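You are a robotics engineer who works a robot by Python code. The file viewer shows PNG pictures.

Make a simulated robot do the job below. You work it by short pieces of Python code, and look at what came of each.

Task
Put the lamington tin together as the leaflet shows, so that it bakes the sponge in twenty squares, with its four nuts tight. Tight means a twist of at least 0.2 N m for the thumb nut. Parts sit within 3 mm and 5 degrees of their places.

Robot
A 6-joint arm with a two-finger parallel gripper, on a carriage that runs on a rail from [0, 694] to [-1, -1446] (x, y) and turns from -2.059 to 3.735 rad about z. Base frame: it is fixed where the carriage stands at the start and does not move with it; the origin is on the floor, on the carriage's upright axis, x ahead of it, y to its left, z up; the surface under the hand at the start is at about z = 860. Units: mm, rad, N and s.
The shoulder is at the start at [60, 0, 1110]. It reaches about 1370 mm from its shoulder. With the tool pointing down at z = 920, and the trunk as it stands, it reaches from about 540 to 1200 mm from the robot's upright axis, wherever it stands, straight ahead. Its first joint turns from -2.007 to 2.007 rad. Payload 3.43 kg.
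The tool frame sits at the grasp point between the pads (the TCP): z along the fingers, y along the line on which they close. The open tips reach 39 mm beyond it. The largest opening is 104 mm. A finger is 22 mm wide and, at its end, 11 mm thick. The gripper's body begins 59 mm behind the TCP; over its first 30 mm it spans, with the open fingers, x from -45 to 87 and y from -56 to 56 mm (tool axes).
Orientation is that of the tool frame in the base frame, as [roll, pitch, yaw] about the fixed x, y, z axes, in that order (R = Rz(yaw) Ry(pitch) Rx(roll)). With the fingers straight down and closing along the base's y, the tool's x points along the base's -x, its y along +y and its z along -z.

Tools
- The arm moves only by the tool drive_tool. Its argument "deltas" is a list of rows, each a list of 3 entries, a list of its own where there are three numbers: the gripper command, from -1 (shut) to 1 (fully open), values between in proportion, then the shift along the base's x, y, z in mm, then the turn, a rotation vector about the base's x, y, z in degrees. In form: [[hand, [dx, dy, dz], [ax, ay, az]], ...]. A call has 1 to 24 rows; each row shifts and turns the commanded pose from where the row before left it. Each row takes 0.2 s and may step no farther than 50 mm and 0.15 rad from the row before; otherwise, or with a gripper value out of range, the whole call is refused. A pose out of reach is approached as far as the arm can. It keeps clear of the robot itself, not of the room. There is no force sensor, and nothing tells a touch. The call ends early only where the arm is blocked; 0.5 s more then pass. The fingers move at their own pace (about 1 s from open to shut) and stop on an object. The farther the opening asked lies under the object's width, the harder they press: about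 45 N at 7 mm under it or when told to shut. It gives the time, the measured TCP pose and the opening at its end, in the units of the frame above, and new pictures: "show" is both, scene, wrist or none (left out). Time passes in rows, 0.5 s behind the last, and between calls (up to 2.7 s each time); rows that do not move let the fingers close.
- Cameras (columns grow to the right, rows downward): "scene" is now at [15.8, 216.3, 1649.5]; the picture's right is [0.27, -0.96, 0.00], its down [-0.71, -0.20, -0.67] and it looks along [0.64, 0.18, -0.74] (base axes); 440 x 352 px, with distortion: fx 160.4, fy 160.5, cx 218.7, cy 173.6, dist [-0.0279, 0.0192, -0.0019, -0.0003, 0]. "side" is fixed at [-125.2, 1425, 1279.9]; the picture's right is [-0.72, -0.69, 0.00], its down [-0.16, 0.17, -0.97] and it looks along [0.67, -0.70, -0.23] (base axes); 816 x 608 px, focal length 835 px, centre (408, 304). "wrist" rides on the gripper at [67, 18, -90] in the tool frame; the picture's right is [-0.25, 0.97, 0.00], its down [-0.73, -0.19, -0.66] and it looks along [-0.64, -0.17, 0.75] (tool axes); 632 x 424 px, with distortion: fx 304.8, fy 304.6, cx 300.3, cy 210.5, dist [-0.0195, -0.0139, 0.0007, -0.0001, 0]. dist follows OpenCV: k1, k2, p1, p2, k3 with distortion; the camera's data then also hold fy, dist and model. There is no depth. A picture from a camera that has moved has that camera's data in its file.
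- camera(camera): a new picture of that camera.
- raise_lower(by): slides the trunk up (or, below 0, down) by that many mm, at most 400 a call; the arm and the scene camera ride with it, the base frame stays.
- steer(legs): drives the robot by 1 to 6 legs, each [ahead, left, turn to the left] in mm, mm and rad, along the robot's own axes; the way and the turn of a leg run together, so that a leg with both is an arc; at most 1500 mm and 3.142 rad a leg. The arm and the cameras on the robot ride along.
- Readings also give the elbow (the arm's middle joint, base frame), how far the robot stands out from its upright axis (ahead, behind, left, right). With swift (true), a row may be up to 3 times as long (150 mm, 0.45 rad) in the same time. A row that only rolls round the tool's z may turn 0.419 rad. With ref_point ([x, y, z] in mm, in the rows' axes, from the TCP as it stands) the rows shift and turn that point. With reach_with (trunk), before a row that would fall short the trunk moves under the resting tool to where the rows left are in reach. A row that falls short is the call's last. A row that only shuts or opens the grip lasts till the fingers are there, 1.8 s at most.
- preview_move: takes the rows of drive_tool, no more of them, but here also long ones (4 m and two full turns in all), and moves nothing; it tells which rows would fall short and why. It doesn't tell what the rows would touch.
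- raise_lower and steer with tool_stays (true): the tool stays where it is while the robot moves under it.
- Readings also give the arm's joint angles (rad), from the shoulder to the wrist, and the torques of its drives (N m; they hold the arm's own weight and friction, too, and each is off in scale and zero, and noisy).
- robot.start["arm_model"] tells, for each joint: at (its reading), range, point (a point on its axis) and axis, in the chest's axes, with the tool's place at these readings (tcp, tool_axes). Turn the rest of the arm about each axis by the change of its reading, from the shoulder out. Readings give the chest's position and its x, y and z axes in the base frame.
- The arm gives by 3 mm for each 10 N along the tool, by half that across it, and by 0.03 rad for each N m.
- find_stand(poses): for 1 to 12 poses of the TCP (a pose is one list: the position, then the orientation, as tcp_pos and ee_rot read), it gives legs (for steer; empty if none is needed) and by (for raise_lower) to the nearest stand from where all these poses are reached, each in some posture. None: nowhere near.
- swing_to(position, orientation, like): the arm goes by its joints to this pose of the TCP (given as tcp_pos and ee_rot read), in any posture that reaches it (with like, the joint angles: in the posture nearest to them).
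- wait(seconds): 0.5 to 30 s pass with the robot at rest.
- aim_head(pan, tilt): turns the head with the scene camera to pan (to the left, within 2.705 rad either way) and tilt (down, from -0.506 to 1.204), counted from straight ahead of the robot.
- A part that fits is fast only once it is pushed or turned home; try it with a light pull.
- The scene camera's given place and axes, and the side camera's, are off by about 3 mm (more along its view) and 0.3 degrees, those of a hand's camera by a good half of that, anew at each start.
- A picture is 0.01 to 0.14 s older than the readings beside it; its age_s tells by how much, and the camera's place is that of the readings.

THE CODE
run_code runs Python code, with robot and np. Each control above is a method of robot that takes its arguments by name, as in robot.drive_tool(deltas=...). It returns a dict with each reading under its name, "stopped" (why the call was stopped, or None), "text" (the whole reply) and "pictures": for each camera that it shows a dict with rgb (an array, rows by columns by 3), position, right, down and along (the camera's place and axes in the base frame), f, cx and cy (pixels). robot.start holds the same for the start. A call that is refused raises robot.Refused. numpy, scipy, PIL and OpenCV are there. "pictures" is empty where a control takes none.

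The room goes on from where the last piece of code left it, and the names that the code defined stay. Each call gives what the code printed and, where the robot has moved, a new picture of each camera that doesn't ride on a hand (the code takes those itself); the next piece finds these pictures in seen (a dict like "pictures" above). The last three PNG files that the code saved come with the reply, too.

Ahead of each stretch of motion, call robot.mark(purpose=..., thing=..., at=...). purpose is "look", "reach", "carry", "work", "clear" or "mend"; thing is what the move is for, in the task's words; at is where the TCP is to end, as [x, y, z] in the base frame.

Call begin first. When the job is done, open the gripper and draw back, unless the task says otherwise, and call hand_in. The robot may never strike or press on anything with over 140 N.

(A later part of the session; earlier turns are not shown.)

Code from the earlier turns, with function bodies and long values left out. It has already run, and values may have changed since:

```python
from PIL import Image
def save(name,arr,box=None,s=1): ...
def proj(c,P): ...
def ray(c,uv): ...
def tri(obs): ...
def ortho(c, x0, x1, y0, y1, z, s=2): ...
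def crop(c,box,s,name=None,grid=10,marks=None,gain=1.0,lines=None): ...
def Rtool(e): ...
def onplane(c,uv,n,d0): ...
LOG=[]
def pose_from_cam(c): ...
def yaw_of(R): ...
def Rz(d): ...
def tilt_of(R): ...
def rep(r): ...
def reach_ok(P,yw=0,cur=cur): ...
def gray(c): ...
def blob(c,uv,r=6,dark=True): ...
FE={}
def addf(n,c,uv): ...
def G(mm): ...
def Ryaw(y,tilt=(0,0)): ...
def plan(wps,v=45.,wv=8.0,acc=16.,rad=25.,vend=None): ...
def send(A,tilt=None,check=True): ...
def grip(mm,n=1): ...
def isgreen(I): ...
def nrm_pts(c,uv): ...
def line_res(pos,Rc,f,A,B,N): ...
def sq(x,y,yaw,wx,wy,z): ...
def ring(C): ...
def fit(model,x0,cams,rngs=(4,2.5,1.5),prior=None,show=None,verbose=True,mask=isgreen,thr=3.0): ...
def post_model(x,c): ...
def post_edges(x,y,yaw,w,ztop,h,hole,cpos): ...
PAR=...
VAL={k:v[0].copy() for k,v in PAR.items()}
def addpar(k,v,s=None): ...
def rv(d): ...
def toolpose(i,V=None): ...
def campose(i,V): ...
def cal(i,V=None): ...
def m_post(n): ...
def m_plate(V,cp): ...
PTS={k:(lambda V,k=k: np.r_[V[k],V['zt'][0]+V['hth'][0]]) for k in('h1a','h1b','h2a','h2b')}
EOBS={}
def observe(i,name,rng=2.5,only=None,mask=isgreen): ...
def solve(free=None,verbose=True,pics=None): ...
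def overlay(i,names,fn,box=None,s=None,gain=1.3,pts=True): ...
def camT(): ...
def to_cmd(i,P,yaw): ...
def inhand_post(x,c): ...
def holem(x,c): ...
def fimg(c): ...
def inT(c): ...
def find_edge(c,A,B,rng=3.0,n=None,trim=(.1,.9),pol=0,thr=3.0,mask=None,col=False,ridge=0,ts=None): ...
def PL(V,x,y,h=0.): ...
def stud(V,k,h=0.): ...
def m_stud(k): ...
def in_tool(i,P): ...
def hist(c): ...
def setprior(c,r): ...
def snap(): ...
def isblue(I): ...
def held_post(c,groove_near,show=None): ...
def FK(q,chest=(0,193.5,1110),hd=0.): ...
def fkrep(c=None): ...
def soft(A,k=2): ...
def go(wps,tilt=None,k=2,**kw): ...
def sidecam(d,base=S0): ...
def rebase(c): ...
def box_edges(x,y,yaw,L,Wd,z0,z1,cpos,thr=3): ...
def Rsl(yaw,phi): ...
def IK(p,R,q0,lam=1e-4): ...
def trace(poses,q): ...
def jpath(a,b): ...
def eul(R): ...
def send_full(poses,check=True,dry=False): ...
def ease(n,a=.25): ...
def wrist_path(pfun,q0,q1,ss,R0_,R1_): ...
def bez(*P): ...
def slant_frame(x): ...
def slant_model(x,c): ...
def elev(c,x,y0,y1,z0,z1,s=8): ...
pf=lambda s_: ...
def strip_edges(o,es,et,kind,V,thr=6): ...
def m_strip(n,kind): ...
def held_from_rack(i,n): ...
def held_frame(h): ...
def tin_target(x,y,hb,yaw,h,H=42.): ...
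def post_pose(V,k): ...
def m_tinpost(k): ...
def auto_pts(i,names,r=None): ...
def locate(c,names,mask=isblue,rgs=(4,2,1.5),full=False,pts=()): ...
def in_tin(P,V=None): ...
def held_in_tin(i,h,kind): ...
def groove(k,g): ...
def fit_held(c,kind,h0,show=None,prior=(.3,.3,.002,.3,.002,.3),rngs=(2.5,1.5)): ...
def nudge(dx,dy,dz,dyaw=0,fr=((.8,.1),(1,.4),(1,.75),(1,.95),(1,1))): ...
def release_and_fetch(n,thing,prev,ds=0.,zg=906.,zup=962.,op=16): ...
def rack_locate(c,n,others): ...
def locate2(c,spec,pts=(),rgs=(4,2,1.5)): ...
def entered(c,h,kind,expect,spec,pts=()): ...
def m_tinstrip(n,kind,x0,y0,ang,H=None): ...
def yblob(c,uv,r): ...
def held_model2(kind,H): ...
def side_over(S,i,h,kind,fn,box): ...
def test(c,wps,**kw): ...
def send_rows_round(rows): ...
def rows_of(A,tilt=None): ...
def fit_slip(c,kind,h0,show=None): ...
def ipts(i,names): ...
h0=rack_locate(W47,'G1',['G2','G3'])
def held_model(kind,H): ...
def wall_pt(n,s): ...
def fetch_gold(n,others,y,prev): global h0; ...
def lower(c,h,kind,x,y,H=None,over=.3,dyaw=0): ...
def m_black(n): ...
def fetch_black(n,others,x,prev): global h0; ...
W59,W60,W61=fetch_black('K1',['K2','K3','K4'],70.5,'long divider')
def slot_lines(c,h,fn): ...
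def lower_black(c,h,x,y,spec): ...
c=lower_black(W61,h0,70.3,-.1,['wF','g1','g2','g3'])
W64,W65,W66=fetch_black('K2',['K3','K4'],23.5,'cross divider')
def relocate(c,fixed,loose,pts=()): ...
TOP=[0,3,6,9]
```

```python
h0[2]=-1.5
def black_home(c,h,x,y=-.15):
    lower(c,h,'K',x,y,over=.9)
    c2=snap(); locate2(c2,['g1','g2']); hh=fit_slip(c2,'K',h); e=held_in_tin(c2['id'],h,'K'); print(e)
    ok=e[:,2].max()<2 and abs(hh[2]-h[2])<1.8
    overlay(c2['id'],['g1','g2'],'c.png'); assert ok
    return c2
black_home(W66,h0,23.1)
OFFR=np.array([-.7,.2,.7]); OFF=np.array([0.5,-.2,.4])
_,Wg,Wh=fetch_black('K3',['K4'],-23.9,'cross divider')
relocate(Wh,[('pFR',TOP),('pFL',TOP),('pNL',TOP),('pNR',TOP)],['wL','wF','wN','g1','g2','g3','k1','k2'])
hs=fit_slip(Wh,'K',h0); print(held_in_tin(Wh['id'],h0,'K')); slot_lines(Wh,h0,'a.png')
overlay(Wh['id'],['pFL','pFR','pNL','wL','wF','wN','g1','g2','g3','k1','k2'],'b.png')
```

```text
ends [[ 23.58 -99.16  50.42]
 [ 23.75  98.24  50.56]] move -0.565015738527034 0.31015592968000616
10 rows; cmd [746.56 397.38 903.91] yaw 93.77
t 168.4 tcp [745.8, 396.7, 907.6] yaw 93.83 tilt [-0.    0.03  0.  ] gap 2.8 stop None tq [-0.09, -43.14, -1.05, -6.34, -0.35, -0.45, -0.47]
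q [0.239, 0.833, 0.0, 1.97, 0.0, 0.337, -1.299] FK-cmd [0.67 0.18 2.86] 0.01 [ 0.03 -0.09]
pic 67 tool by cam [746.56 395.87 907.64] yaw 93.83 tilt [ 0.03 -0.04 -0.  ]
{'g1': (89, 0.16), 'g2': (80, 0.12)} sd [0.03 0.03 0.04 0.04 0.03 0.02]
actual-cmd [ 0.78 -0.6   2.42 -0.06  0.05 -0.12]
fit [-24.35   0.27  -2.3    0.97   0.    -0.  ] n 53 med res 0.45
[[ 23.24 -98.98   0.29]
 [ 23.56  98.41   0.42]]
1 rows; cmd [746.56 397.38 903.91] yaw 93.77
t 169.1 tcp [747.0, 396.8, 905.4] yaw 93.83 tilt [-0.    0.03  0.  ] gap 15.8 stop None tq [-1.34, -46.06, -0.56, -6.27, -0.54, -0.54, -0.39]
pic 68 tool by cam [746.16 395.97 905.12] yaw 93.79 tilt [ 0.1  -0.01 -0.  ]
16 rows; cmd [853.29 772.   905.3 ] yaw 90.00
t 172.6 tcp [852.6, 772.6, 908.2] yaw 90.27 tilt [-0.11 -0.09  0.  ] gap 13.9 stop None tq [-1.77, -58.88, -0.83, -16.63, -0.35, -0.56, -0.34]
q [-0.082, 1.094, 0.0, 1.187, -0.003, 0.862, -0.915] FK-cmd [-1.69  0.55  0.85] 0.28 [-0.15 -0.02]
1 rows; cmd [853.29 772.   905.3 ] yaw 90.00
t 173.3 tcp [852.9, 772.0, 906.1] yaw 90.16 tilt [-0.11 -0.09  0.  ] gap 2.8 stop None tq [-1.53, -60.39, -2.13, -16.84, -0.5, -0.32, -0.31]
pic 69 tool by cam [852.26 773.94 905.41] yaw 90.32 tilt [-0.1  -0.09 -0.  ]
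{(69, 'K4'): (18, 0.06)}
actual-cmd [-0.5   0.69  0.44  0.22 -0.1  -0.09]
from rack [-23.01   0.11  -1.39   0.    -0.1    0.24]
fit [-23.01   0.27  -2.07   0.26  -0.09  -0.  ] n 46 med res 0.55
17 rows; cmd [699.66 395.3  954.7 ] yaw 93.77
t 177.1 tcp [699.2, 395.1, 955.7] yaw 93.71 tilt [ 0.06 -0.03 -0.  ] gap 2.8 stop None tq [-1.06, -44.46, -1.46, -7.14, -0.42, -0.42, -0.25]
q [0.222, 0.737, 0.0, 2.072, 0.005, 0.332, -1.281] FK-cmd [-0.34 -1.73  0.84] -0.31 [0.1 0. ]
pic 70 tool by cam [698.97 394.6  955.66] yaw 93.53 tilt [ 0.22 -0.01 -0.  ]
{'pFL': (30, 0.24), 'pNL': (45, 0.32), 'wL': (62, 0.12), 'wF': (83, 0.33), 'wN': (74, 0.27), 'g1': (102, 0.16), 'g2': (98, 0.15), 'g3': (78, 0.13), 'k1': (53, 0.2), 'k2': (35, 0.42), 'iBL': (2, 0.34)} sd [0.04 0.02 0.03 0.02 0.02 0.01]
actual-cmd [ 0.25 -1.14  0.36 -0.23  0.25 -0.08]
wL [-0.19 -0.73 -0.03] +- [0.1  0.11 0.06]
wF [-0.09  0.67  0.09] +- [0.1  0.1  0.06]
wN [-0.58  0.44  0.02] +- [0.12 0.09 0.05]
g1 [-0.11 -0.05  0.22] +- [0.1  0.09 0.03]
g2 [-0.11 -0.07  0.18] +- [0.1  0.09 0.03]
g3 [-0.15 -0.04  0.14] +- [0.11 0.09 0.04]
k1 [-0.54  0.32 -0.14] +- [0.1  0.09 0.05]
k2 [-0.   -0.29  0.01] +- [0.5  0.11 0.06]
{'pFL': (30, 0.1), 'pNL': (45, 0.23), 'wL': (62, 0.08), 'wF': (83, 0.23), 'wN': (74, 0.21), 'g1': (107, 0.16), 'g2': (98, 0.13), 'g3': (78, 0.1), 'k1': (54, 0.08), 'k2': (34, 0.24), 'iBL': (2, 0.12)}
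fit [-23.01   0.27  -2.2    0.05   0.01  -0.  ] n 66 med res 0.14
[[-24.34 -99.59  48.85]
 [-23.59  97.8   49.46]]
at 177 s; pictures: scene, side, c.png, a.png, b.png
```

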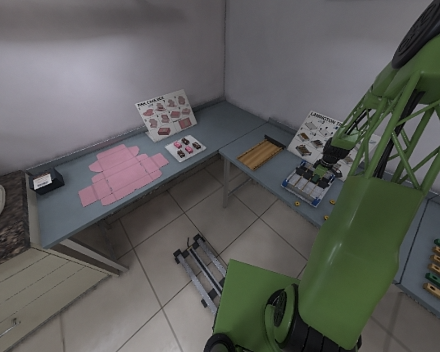

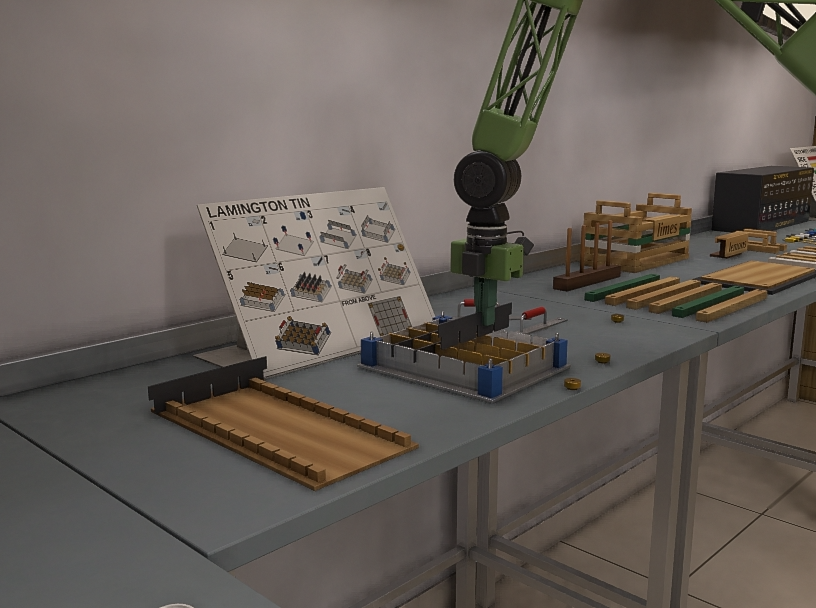

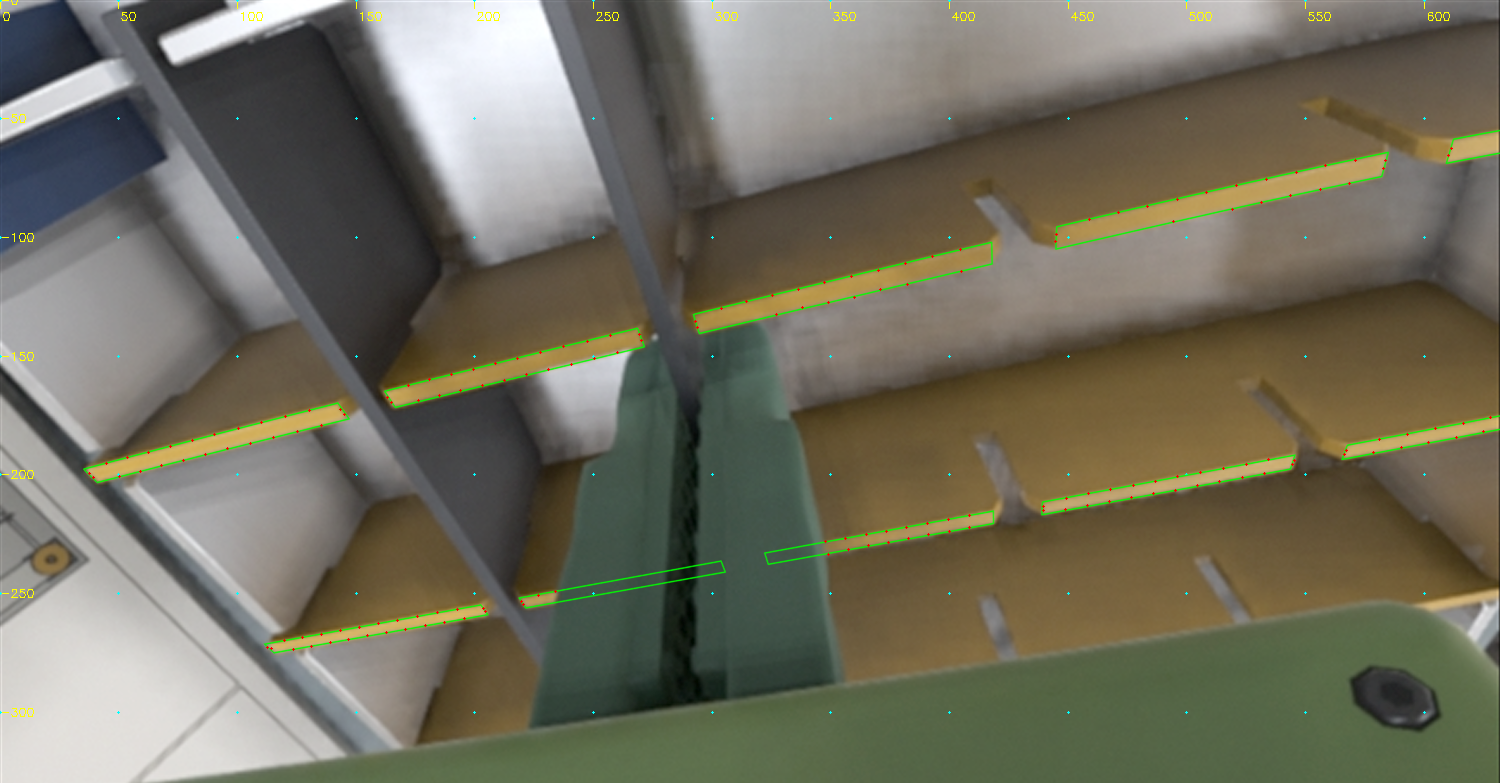

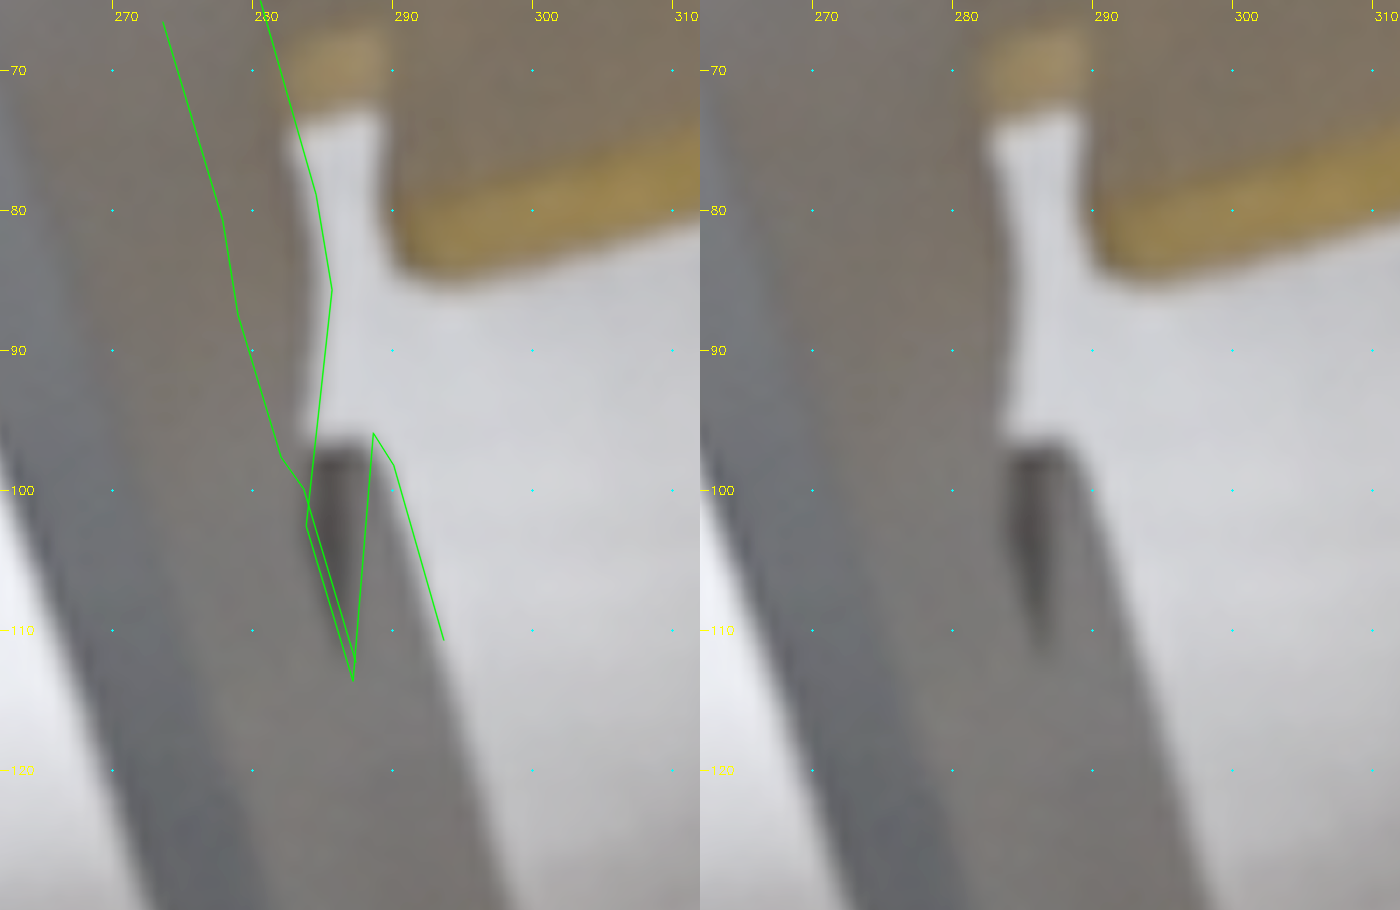

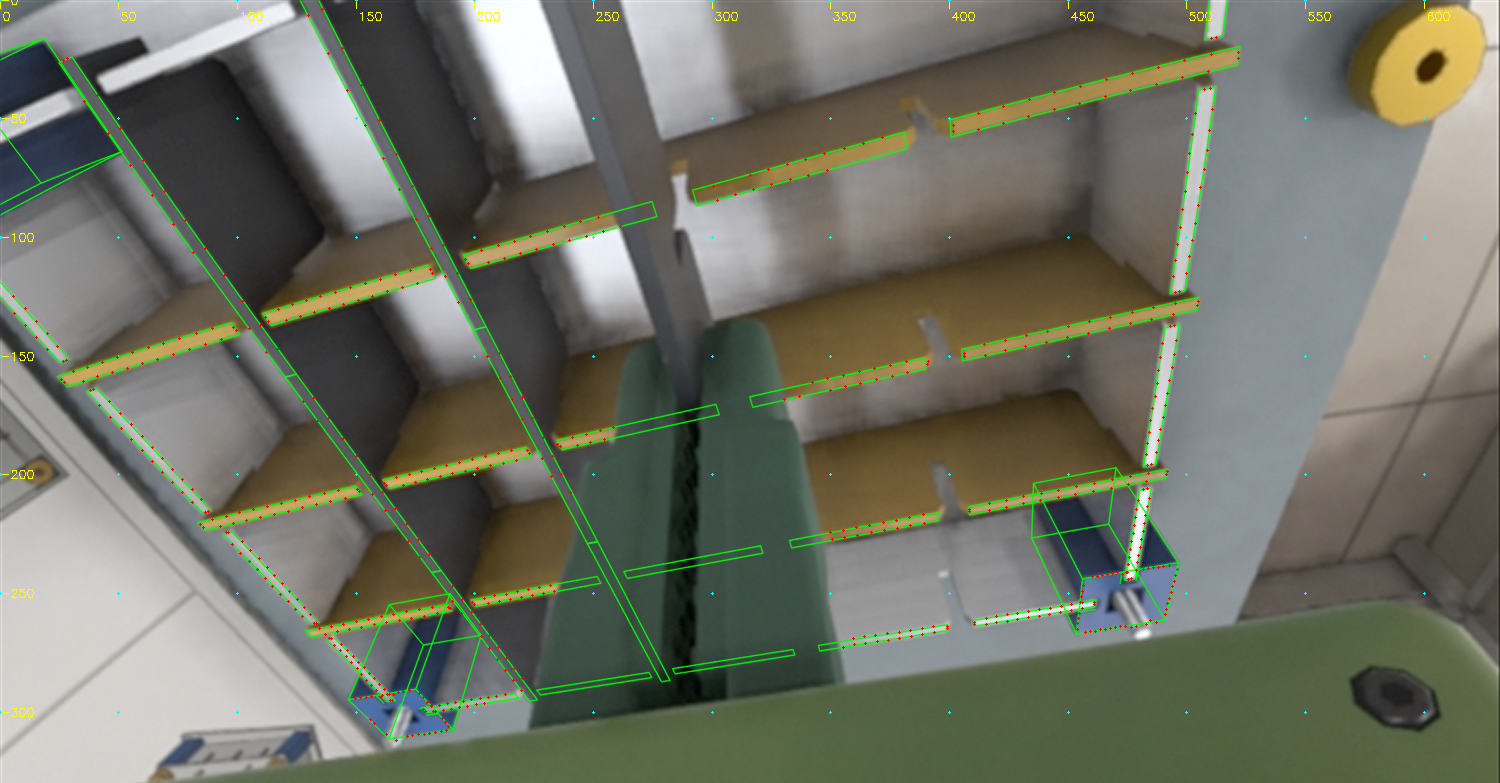

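```python
import inspect
h0=np.array(h0,float); h0[2]=-1.7
out=black_home(Wh,h0,-23.6)
```

```text
ends [[-24.34 -99.59  49.16]
 [-23.59  97.8   49.77]] move 0.3683584228984529 0.7436730485900384
10 rows; cmd [699.98 396.07 904.34] yaw 93.77
t 179.3 tcp [700.2, 396.0, 906.4] yaw 93.48 tilt [-0.11 -0.03 -0.  ] gap 2.8 stop None tq [-0.44, -43.43, -0.27, -6.1, -0.54, -0.38, -0.11]
q [0.22, 0.806, 0.0, 2.075, -0.005, 0.26, -1.272] FK-cmd [ 0.2  -1.37  2.85] -0.17 [-0.06 -0.06]
pic 71 tool by cam [700.74 395.54 905.47] yaw 93.64 tilt [ 0.04 -0.08  0.  ]
{'g1': (103, 0.19), 'g2': (92, 0.18)} sd [0.03 0.03 0.05 0.04 0.03 0.02]
actual-cmd [ 1.   -0.61  1.64 -0.14  0.01  0.04]
fit [-23.01   0.27  -2.5    0.79   0.01  -0.  ] n 57 med res 0.42
[[-23.34 -98.59   0.17]
 [-22.73  98.8    0.21]]
at 179 s; pictures: scene, side, c.png
```

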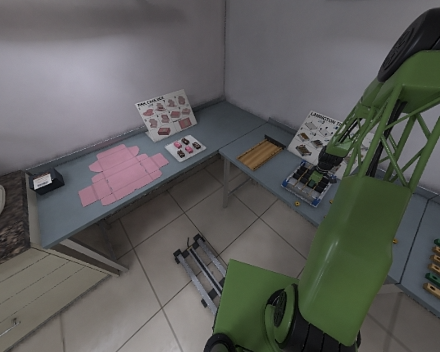

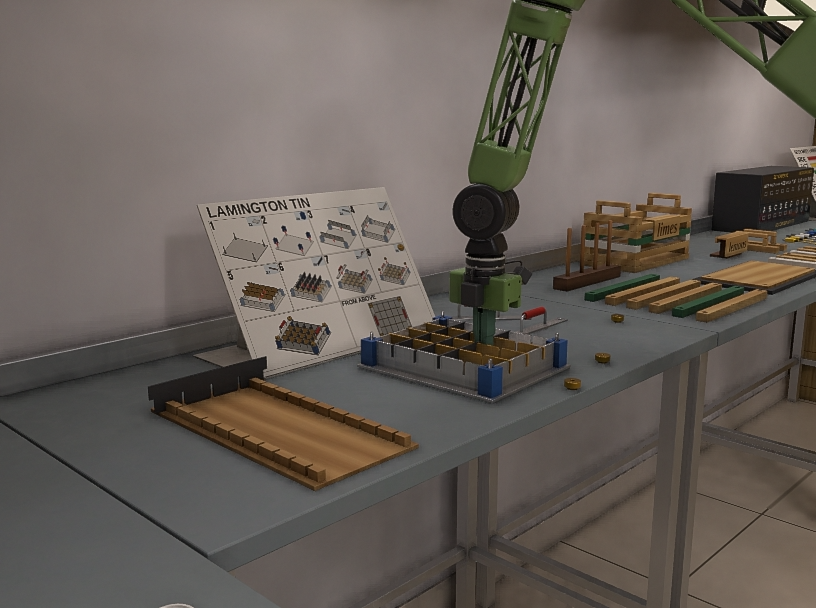

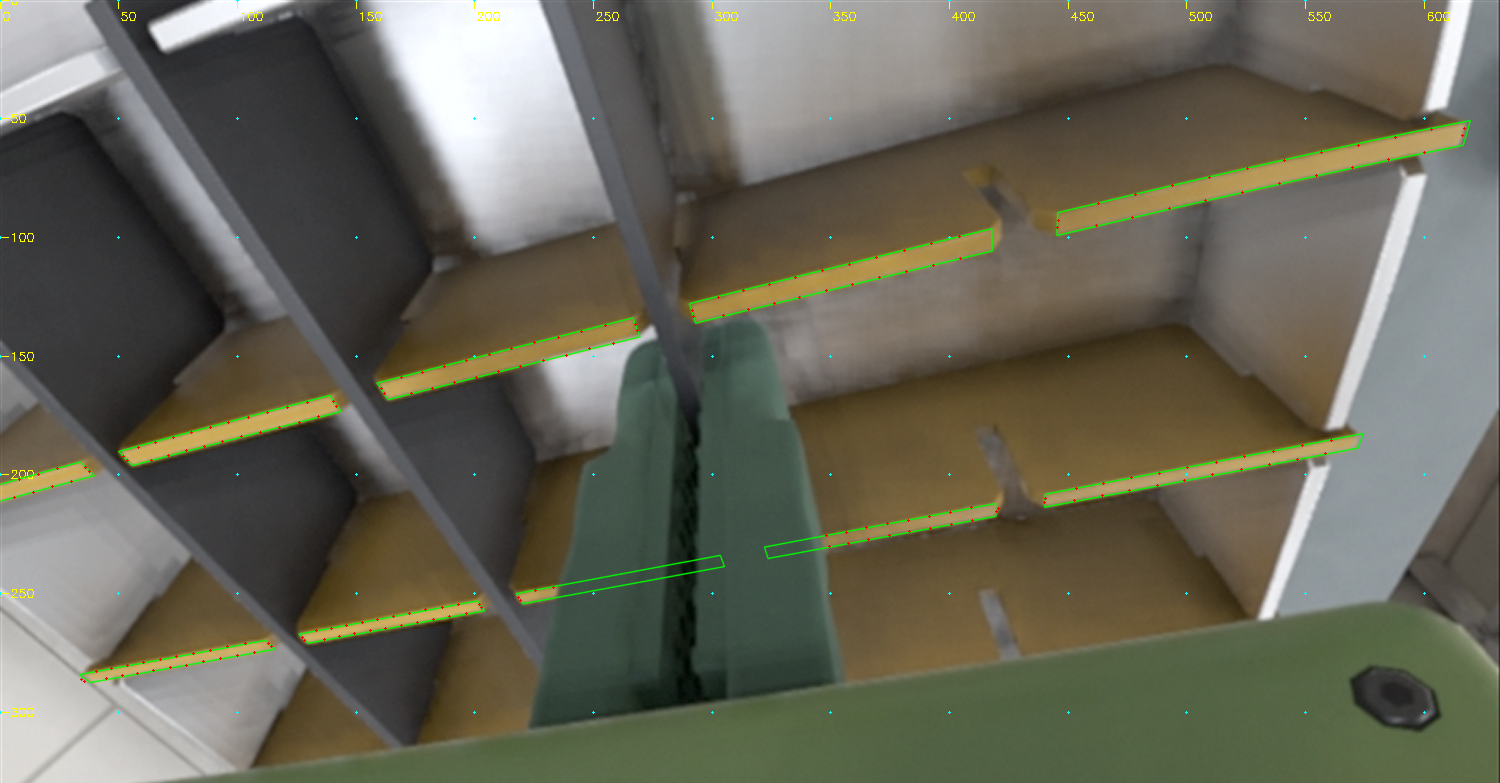

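```python
_,Wg,Wh=fetch_black('K4',[],-70.6,'cross divider')
relocate(Wh,[('pFR',TOP),('pFL',TOP),('pNL',TOP),('pNR',TOP)],['wL','wN','g1','g2','g3','k1','k2','k3'])
hs=fit_slip(Wh,'K',h0); print('h0',h0, held_in_tin(Wh['id'],h0,'K'))
slot_lines(Wh,h0,'a.png')
overlay(Wh['id'],['g1','g2','g3','k1','k2','k3','wN'],'b.png')
```

```text
1 rows; cmd [699.98 396.07 904.34] yaw 93.77
t 180.3 tcp [699.0, 396.1, 904.8] yaw 93.77 tilt [-0.06  0.03  0.  ] gap 15.8 stop None tq [-1.72, -44.78, -1.08, -4.75, -0.51, -0.29, -0.35]
pic 72 tool by cam [700.22 395.55 904.82] yaw 93.66 tilt [-0.09 -0.08 -0.  ]
17 rows; cmd [884.38 772.03 905.3 ] yaw 90.00
t 184.1 tcp [884.6, 771.1, 906.0] yaw 89.87 tilt [-0.17  0.15  0.  ] gap 13.9 stop None tq [-1.32, -60.47, -0.11, -16.48, -0.59, -0.56, -0.24]
q [-0.061, 1.133, 0.0, 1.086, -0.002, 0.927, -0.929] FK-cmd [ 0.29 -1.26 -0.1 ] -0.16 [-0.22  0.15]
1 rows; cmd [884.38 772.03 905.3 ] yaw 90.00
t 184.8 tcp [884.1, 771.2, 905.8] yaw 89.87 tilt [-0.17  0.15  0.  ] gap 3.3 stop None tq [0.35, -61.02, -0.33, -19.16, -0.79, -0.61, -0.29]
pic 73 tool by cam [884.08 771.15 905.39] yaw 89.94 tilt [-0.21  0.18 -0.  ]
actual-cmd [-0.29 -0.85  0.3  -0.09 -0.19  0.17]
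[-24.55   0.46  -1.58   0.    -0.19  -0.  ]
fit [-24.54   0.27  -2.82   0.29  -0.19  -0.  ] n 50 med res 0.31
18 rows; cmd [653.16 390.67 954.52] yaw 93.77
t 188.6 tcp [651.3, 389.0, 954.3] yaw 93.48 tilt [-0.11 -0.04 -0.  ] gap 2.8 stop None tq [-0.31, -42.15, -0.87, -6.94, -0.32, -0.37, -0.2]
q [0.202, 0.71, 0.0, 2.176, -0.007, 0.255, -1.25] FK-cmd [-1.31 -1.68  0.62] -0.29 [-0.08 -0.07]
pic 74 tool by cam [652.83 389.79 954.78] yaw 93.44 tilt [ 0.03 -0.18 -0.  ]
{'pFL': (34, 0.16), 'pNL': (38, 0.21), 'wL': (58, 0.16), 'wN': (74, 0.18), 'g1': (101, 0.16), 'g2': (99, 0.12), 'g3': (77, 0.13), 'k1': (42, 0.11), 'k2': (51, 0.11), 'k3': (34, 0.25)} sd [0.03 0.03 0.04 0.02 0.02 0.01]
actual-cmd [-0.32 -1.45  0.2  -0.26  0.05 -0.04]
wL [-0.21 -0.88  0.02] +- [0.13 0.12 0.06]
wN [-0.57  0.63  0.  ] +- [0.12 0.09 0.04]
g1 [-0.07 -0.01  0.21] +- [0.11 0.1  0.03]
g2 [ 0.07 -0.05  0.17] +- [0.1  0.1  0.04]
g3 [ 0.11 -0.05  0.12] +- [0.12 0.1  0.05]
k1 [-0.14  0.21 -0.11] +- [0.27 0.1  0.06]
k2 [-0.51 -0.37  0.02] +- [0.12 0.1  0.05]
k3 [ 0.    0.12 -0.04] +- [0.5  0.11 0.07]
{'pFL': (34, 0.15), 'pNL': (38, 0.24), 'wL': (55, 0.14), 'wN': (72, 0.14), 'g1': (101, 0.17), 'g2': (99, 0.11), 'g3': (76, 0.1), 'k1': (41, 0.12), 'k2': (51, 0.08), 'k3': (34, 0.28)}
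fit [-24.55   0.27  -2.39   0.05   0.01  -0.  ] n 66 med res 0.13
h0 [-24.55   0.2   -1.58   0.     0.     0.  ] [[ -72.01 -100.08   48.98]
 [ -70.9    97.31   48.89]]
at 189 s; pictures: scene, side, a.png, b.png
```

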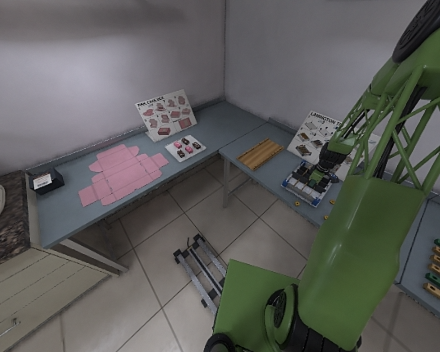

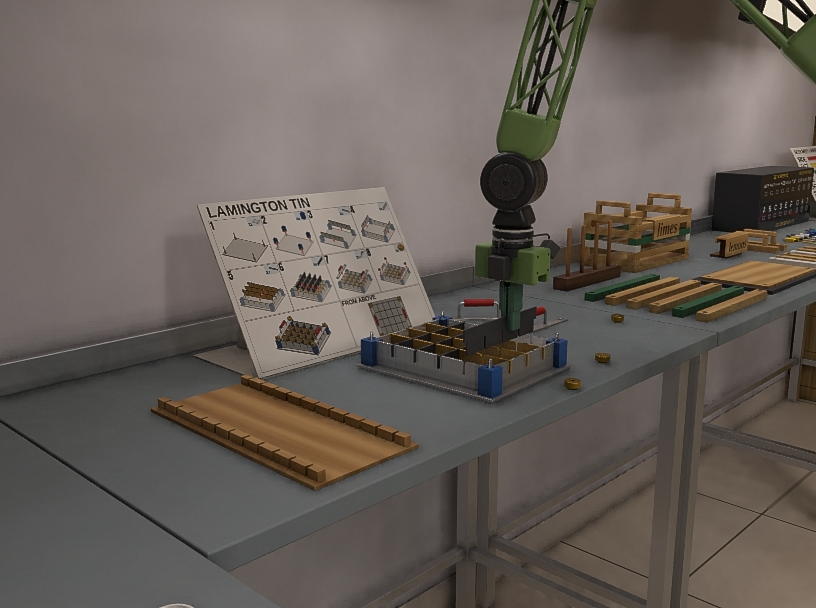

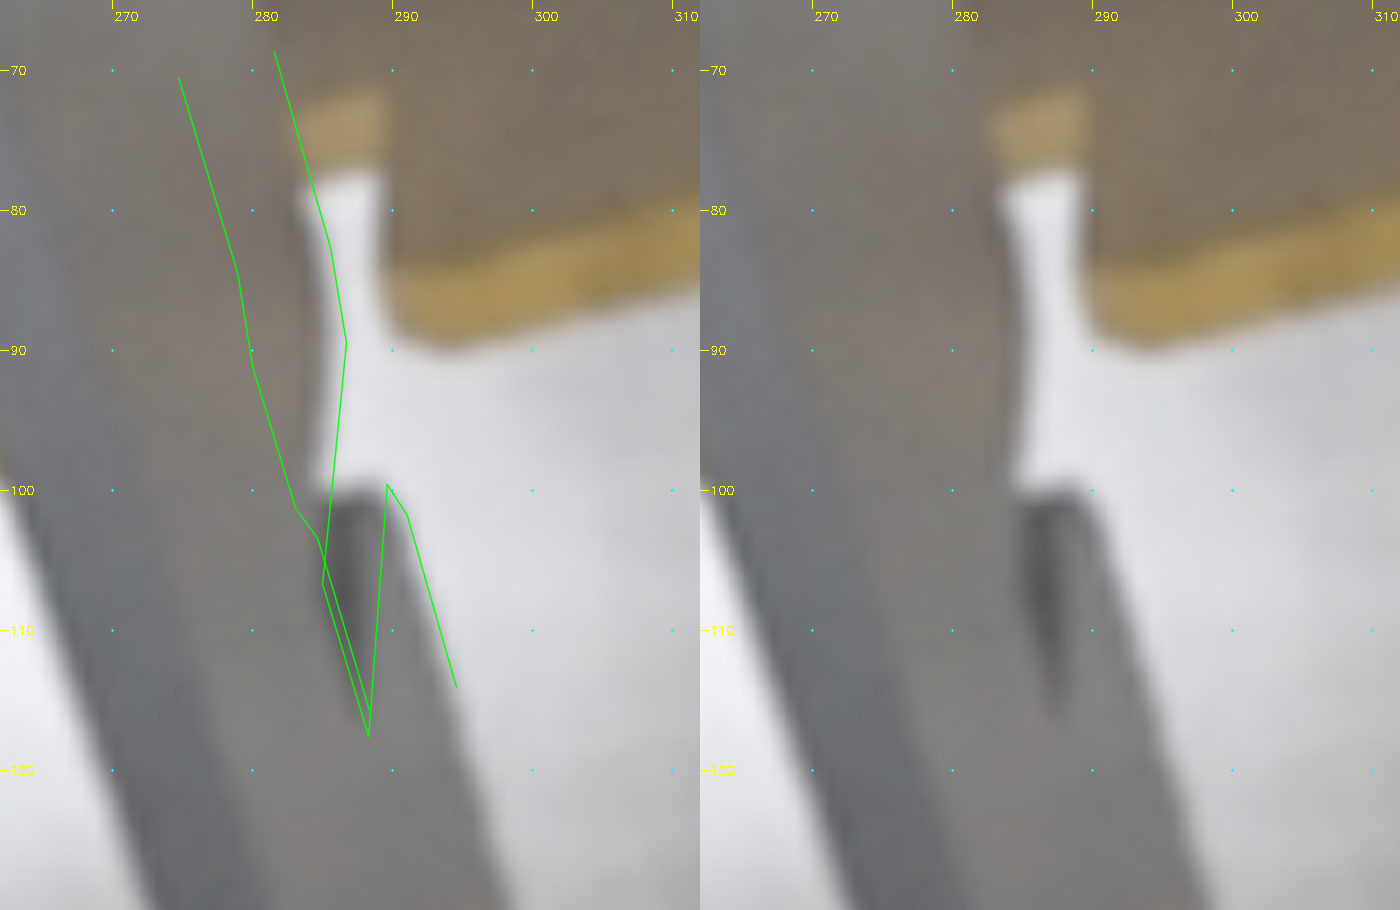

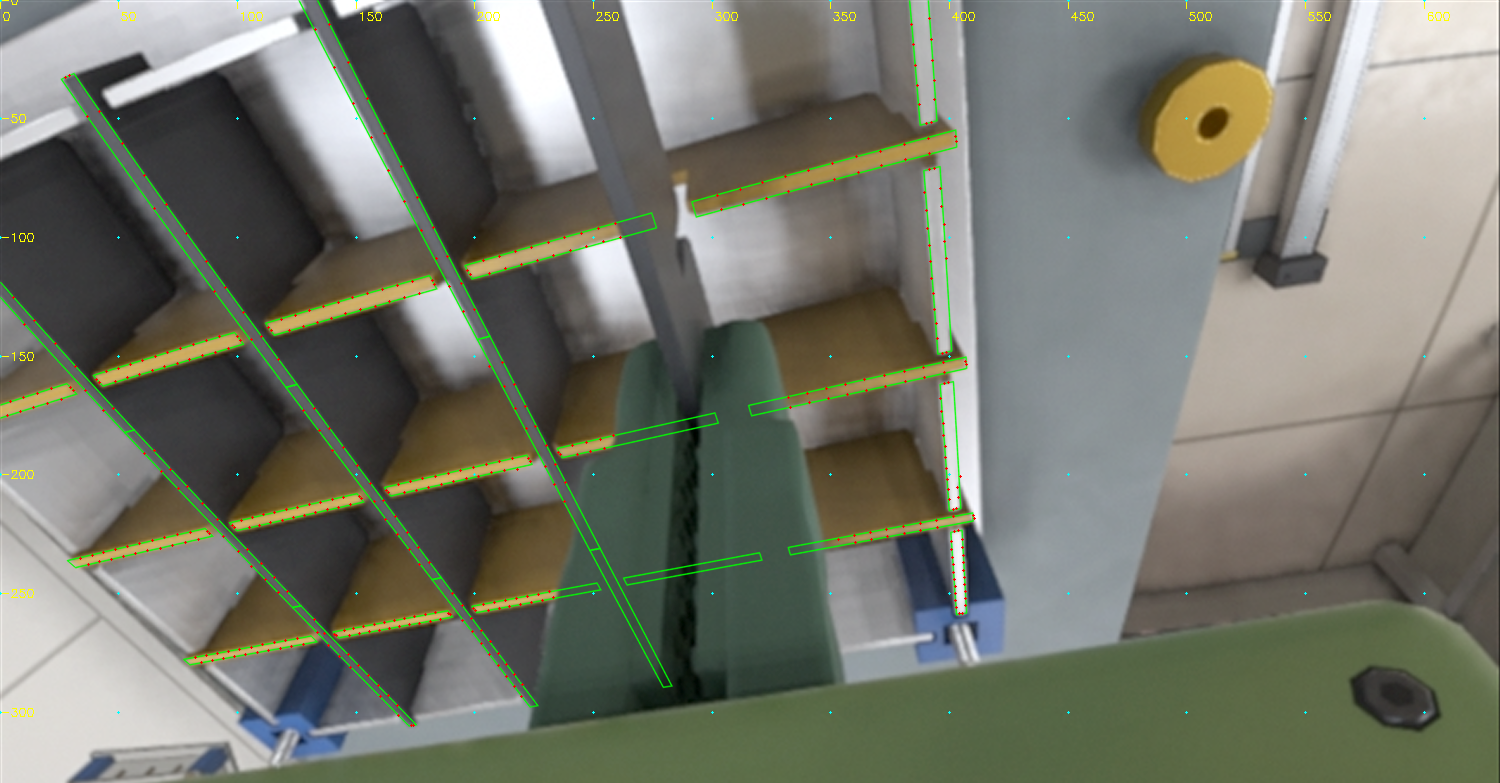

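```python
h0[2]=-1.9
lower(Wh,h0,'K',-70.6,-.15,over=.9,dyaw=.15)
c2=snap(); locate2(c2,['g1','g2']); hh=fit_slip(c2,'K',h0); e=held_in_tin(c2['id'],h0,'K'); print(e)
overlay(c2['id'],['g1','g2'],'c.png')
```

```text
ends [[ -72.01 -100.08   49.3 ]
 [ -70.9    97.31   49.22]] move 0.8555923508552326 1.2329793129308784
10 rows; cmd [653.93 391.95 904.36] yaw 93.92
t 191.0 tcp [653.9, 390.3, 906.6] yaw 94.00 tilt [-0.22 -0.11  0.  ] gap 2.8 stop None tq [-1.56, -42.46, -1.38, -5.56, -0.61, -0.49, -0.28]
q [0.199, 0.785, 0.0, 2.176, -0.019, 0.18, -1.243] FK-cmd [-0.2  -0.51  2.19] 0.02 [-0.17 -0.11]
pic 75 tool by cam [654.1  391.33 906.42] yaw 94.12 tilt [-0.17 -0.09 -0.  ]
{'g1': (82, 0.2), 'g2': (83, 0.13)} sd [0.04 0.04 0.06 0.05 0.03 0.02]
actual-cmd [ 0.01 -0.84  1.6   0.12 -0.12 -0.06]
fit [-24.55   0.27  -2.62   0.82   0.    -0.  ] n 58 med res 0.36
[[-69.95 -98.35   0.52]
 [-70.76  99.04   0.1 ]]
at 191 s; pictures: scene, side, c.png
```

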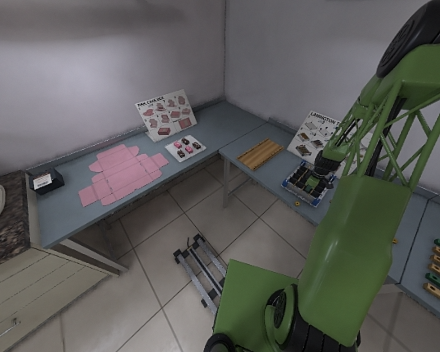

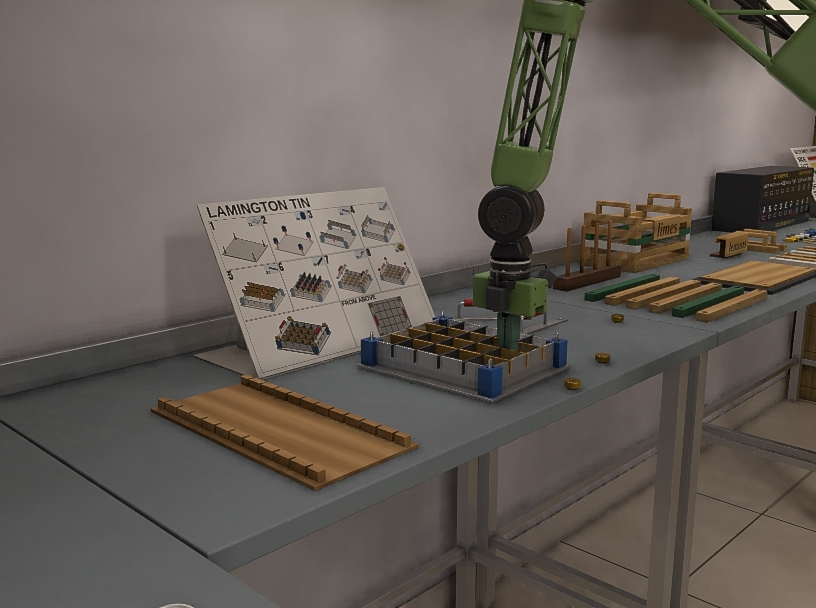

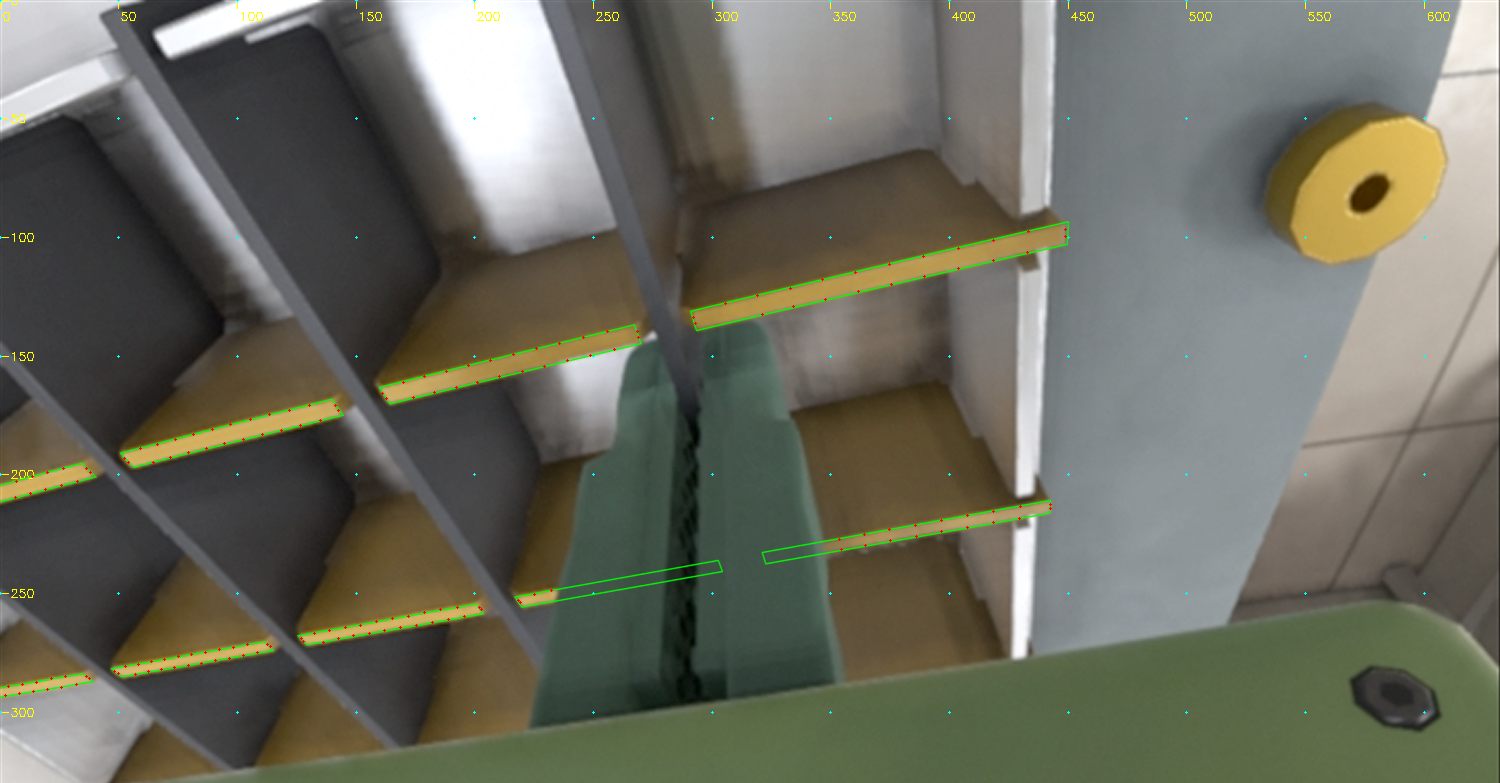

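```python
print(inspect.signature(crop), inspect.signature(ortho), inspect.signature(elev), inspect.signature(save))
for n in ['h1a','h1b','h2a','h2b','n1','n2','n3','n4']:
    print(n,VAL[n], [ (k[0]) for k in FE if k[1]==n] if isinstance(FE,dict) else '')
print(type(FE), list(FE)[:3] if isinstance(FE,dict) else FE[:3])
h1c=(VAL['h1a']+VAL['h1b'])/2; h2c=(VAL['h2a']+VAL['h2b'])/2
for i,c in enumerate(LOG):
    try:
        cc=cal(i)
    except Exception as e:
        cc=c
    o=[]
    for nm,P in (('H1',h1c+[0,0,30]),('H2',h2c+[0,0,30]),('n2',VAL['n2']),('n3',VAL['n3']),('n4',VAL['n4'])):
        if np.dot(P-cc['position'],cc['along'])>20:
            uv=proj(cc,P)
            if 10<uv[0]<622 and 10<uv[1]<300: o.append((nm,uv.round(0).tolist(),int(np.linalg.norm(P-cc['position']))))
    if o: print(i,cc['position'].round(0),o)
sd=seen['side']
Image.fromarray(crop(sd,(440,280,660,400),6,None,20)).save('a.png')
Image.fromarray(crop(sd,(195,180,445,380),6,None,20)).save('b.png')
```

```text
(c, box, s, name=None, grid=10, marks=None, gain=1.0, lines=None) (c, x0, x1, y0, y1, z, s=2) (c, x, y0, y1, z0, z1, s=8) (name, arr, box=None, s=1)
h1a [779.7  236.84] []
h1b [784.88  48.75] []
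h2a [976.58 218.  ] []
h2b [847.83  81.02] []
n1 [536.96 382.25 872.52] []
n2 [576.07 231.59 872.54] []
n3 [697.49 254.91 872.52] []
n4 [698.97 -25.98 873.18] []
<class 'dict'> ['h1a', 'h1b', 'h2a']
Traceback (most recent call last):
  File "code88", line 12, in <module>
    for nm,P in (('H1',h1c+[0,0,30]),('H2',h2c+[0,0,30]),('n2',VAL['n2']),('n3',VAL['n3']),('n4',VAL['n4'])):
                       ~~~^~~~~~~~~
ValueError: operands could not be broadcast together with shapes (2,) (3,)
at 191 s; pictures: none, as the robot has not moved
```

```python
print({k:[a[0] if not isinstance(a[0],dict) else a[0]['id'] for a in v] if isinstance(v,list) else list(v) for k,v in FE.items()})
print({k:PTS[k](VAL) for k in PTS if k[0] in 'hn'})
h1c=(PTS['h1a'](VAL)+PTS['h1b'](VAL))/2; h2c=(PTS['h2a'](VAL)+PTS['h2b'](VAL))/2
for i,c in enumerate(LOG):
    try:
        cc=cal(i)
    except Exception as e:
        cc=c
    o=[]
    for nm,P in (('H1',h1c+[0,0,30]),('H2',h2c+[0,0,30]),('n2',VAL['n2']),('n3',VAL['n3']),('n4',VAL['n4'])):
        if np.dot(P-cc['position'],cc['along'])>20:
            uv=proj(cc,P)
            if 10<uv[0]<622 and 10<uv[1]<300: o.append((nm,uv.round(0).tolist(),int(np.linalg.norm(P-cc['position']))))
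    if o: print(i,cc['position'].round(0),o)
sd=seen['side']
Image.fromarray(crop(sd,(440,280,660,400),6,None,20)).save('a.png')
Image.fromarray(crop(sd,(195,180,445,380),6,None,20)).save('b.png')
```

```text
{'h1a': [0, 1, 14, 15, 28, 29, 30, 31, 48, 49, 50, 53, 57], 'h1b': [0, 1, 2, 10], 'h2a': [0, 1], 'n4': [0, 1, 2], 'n3': [1, 3, 14, 15, 28, 29, 30, 31, 48, 49, 50], 'h2b': [0], 'n2': [10, 14, 12], 'n1': [14, 17, 15, 43, 44, 45, 46], 'iBL': [0, 1, 4, 5, 7, 22, 38, 39, 40, 41, 61, 66, 70], 'iTL': [0, 1, 4, 38, 39, 40, 41, 61], 'iBR': [0, 1, 22]}
{'h1a': array([779.7 , 236.84, 863.58]), 'h1b': array([784.88,  48.75, 863.58]), 'h2a': array([976.58, 218.  , 863.58]), 'h2b': array([847.83,  81.02, 863.58]), 'n4': array([698.97, -25.98, 873.18]), 'n3': array([697.49, 254.91, 872.52]), 'n2': array([576.07, 231.59, 872.54]), 'n1': array([536.96, 382.25, 872.52])}
0 [ 638.  111. 1217.] [('H1', [363.0, 106.0], 355), ('H2', [380.0, 195.0], 425), ('n4', [191.0, 64.0], 374)]
1 [ 638.  304. 1217.] [('H1', [201.0, 146.0], 389), ('H2', [246.0, 222.0], 451), ('n3', [269.0, 39.0], 353), ('n4', [46.0, 111.0], 480)]
2 [ 587.  267. 1076.] [('H1', [309.0, 268.0], 294), ('n3', [374.0, 127.0], 232), ('n4', [134.0, 268.0], 373)]
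3 [586. 264. 994.] [('n3', [414.0, 195.0], 165)]
4 [ 778.  348. 1066.] [('H2', [92.0, 229.0], 295)]
5 [ 779.  348. 1026.] [('H2', [58.0, 266.0], 273)]
6 [ 779.  349. 1000.] [('H2', [39.0, 298.0], 262)]
8 [ 759.   17. 1038.] [('H2', [547.0, 207.0], 248)]
9 [760.  19. 994.] [('H2', [591.0, 261.0], 224)]
10 [ 547.  332. 1067.] [('H1', [161.0, 297.0], 348), ('n2', [144.0, 56.0], 221), ('n3', [244.0, 204.0], 258)]
11 [ 543.  332. 1025.] [('n2', [115.0, 88.0], 185), ('n3', [238.0, 245.0], 230)]
12 [ 544.  332. 1001.] [('n2', [87.0, 104.0], 166), ('n3', [230.0, 270.0], 214)]
14 [ 488.  309. 1082.] [('H1', [61.0, 267.0], 386), ('n2', [152.0, 77.0], 239), ('n3', [183.0, 215.0], 300)]
15 [ 530.  520. 1062.] [('n3', [57.0, 249.0], 366)]
28 [ 661.  340. 1044.] [('H1', [63.0, 236.0], 275), ('n3', [159.0, 74.0], 194)]
29 [ 661.  339. 1035.] [('H1', [56.0, 244.0], 270), ('n3', [153.0, 78.0], 186)]
30 [660. 340. 998.] [('H1', [23.0, 291.0], 254), ('n3', [122.0, 110.0], 155)]
31 [661. 340. 998.] [('H1', [22.0, 290.0], 254), ('n3', [121.0, 109.0], 156)]
48 [ 661.  387. 1048.] [('H1', [17.0, 240.0], 313), ('n3', [89.0, 90.0], 222)]
49 [ 659.  388. 1034.] [('n3', [76.0, 101.0], 212)]
50 [658. 387. 999.] [('n3', [37.0, 133.0], 187)]
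51 [657. 387. 996.] [('n3', [30.0, 137.0], 185)]
53 [ 653.  433. 1047.] [('n3', [29.0, 119.0], 253)]
at 191 s; pictures: a.png, b.png
```

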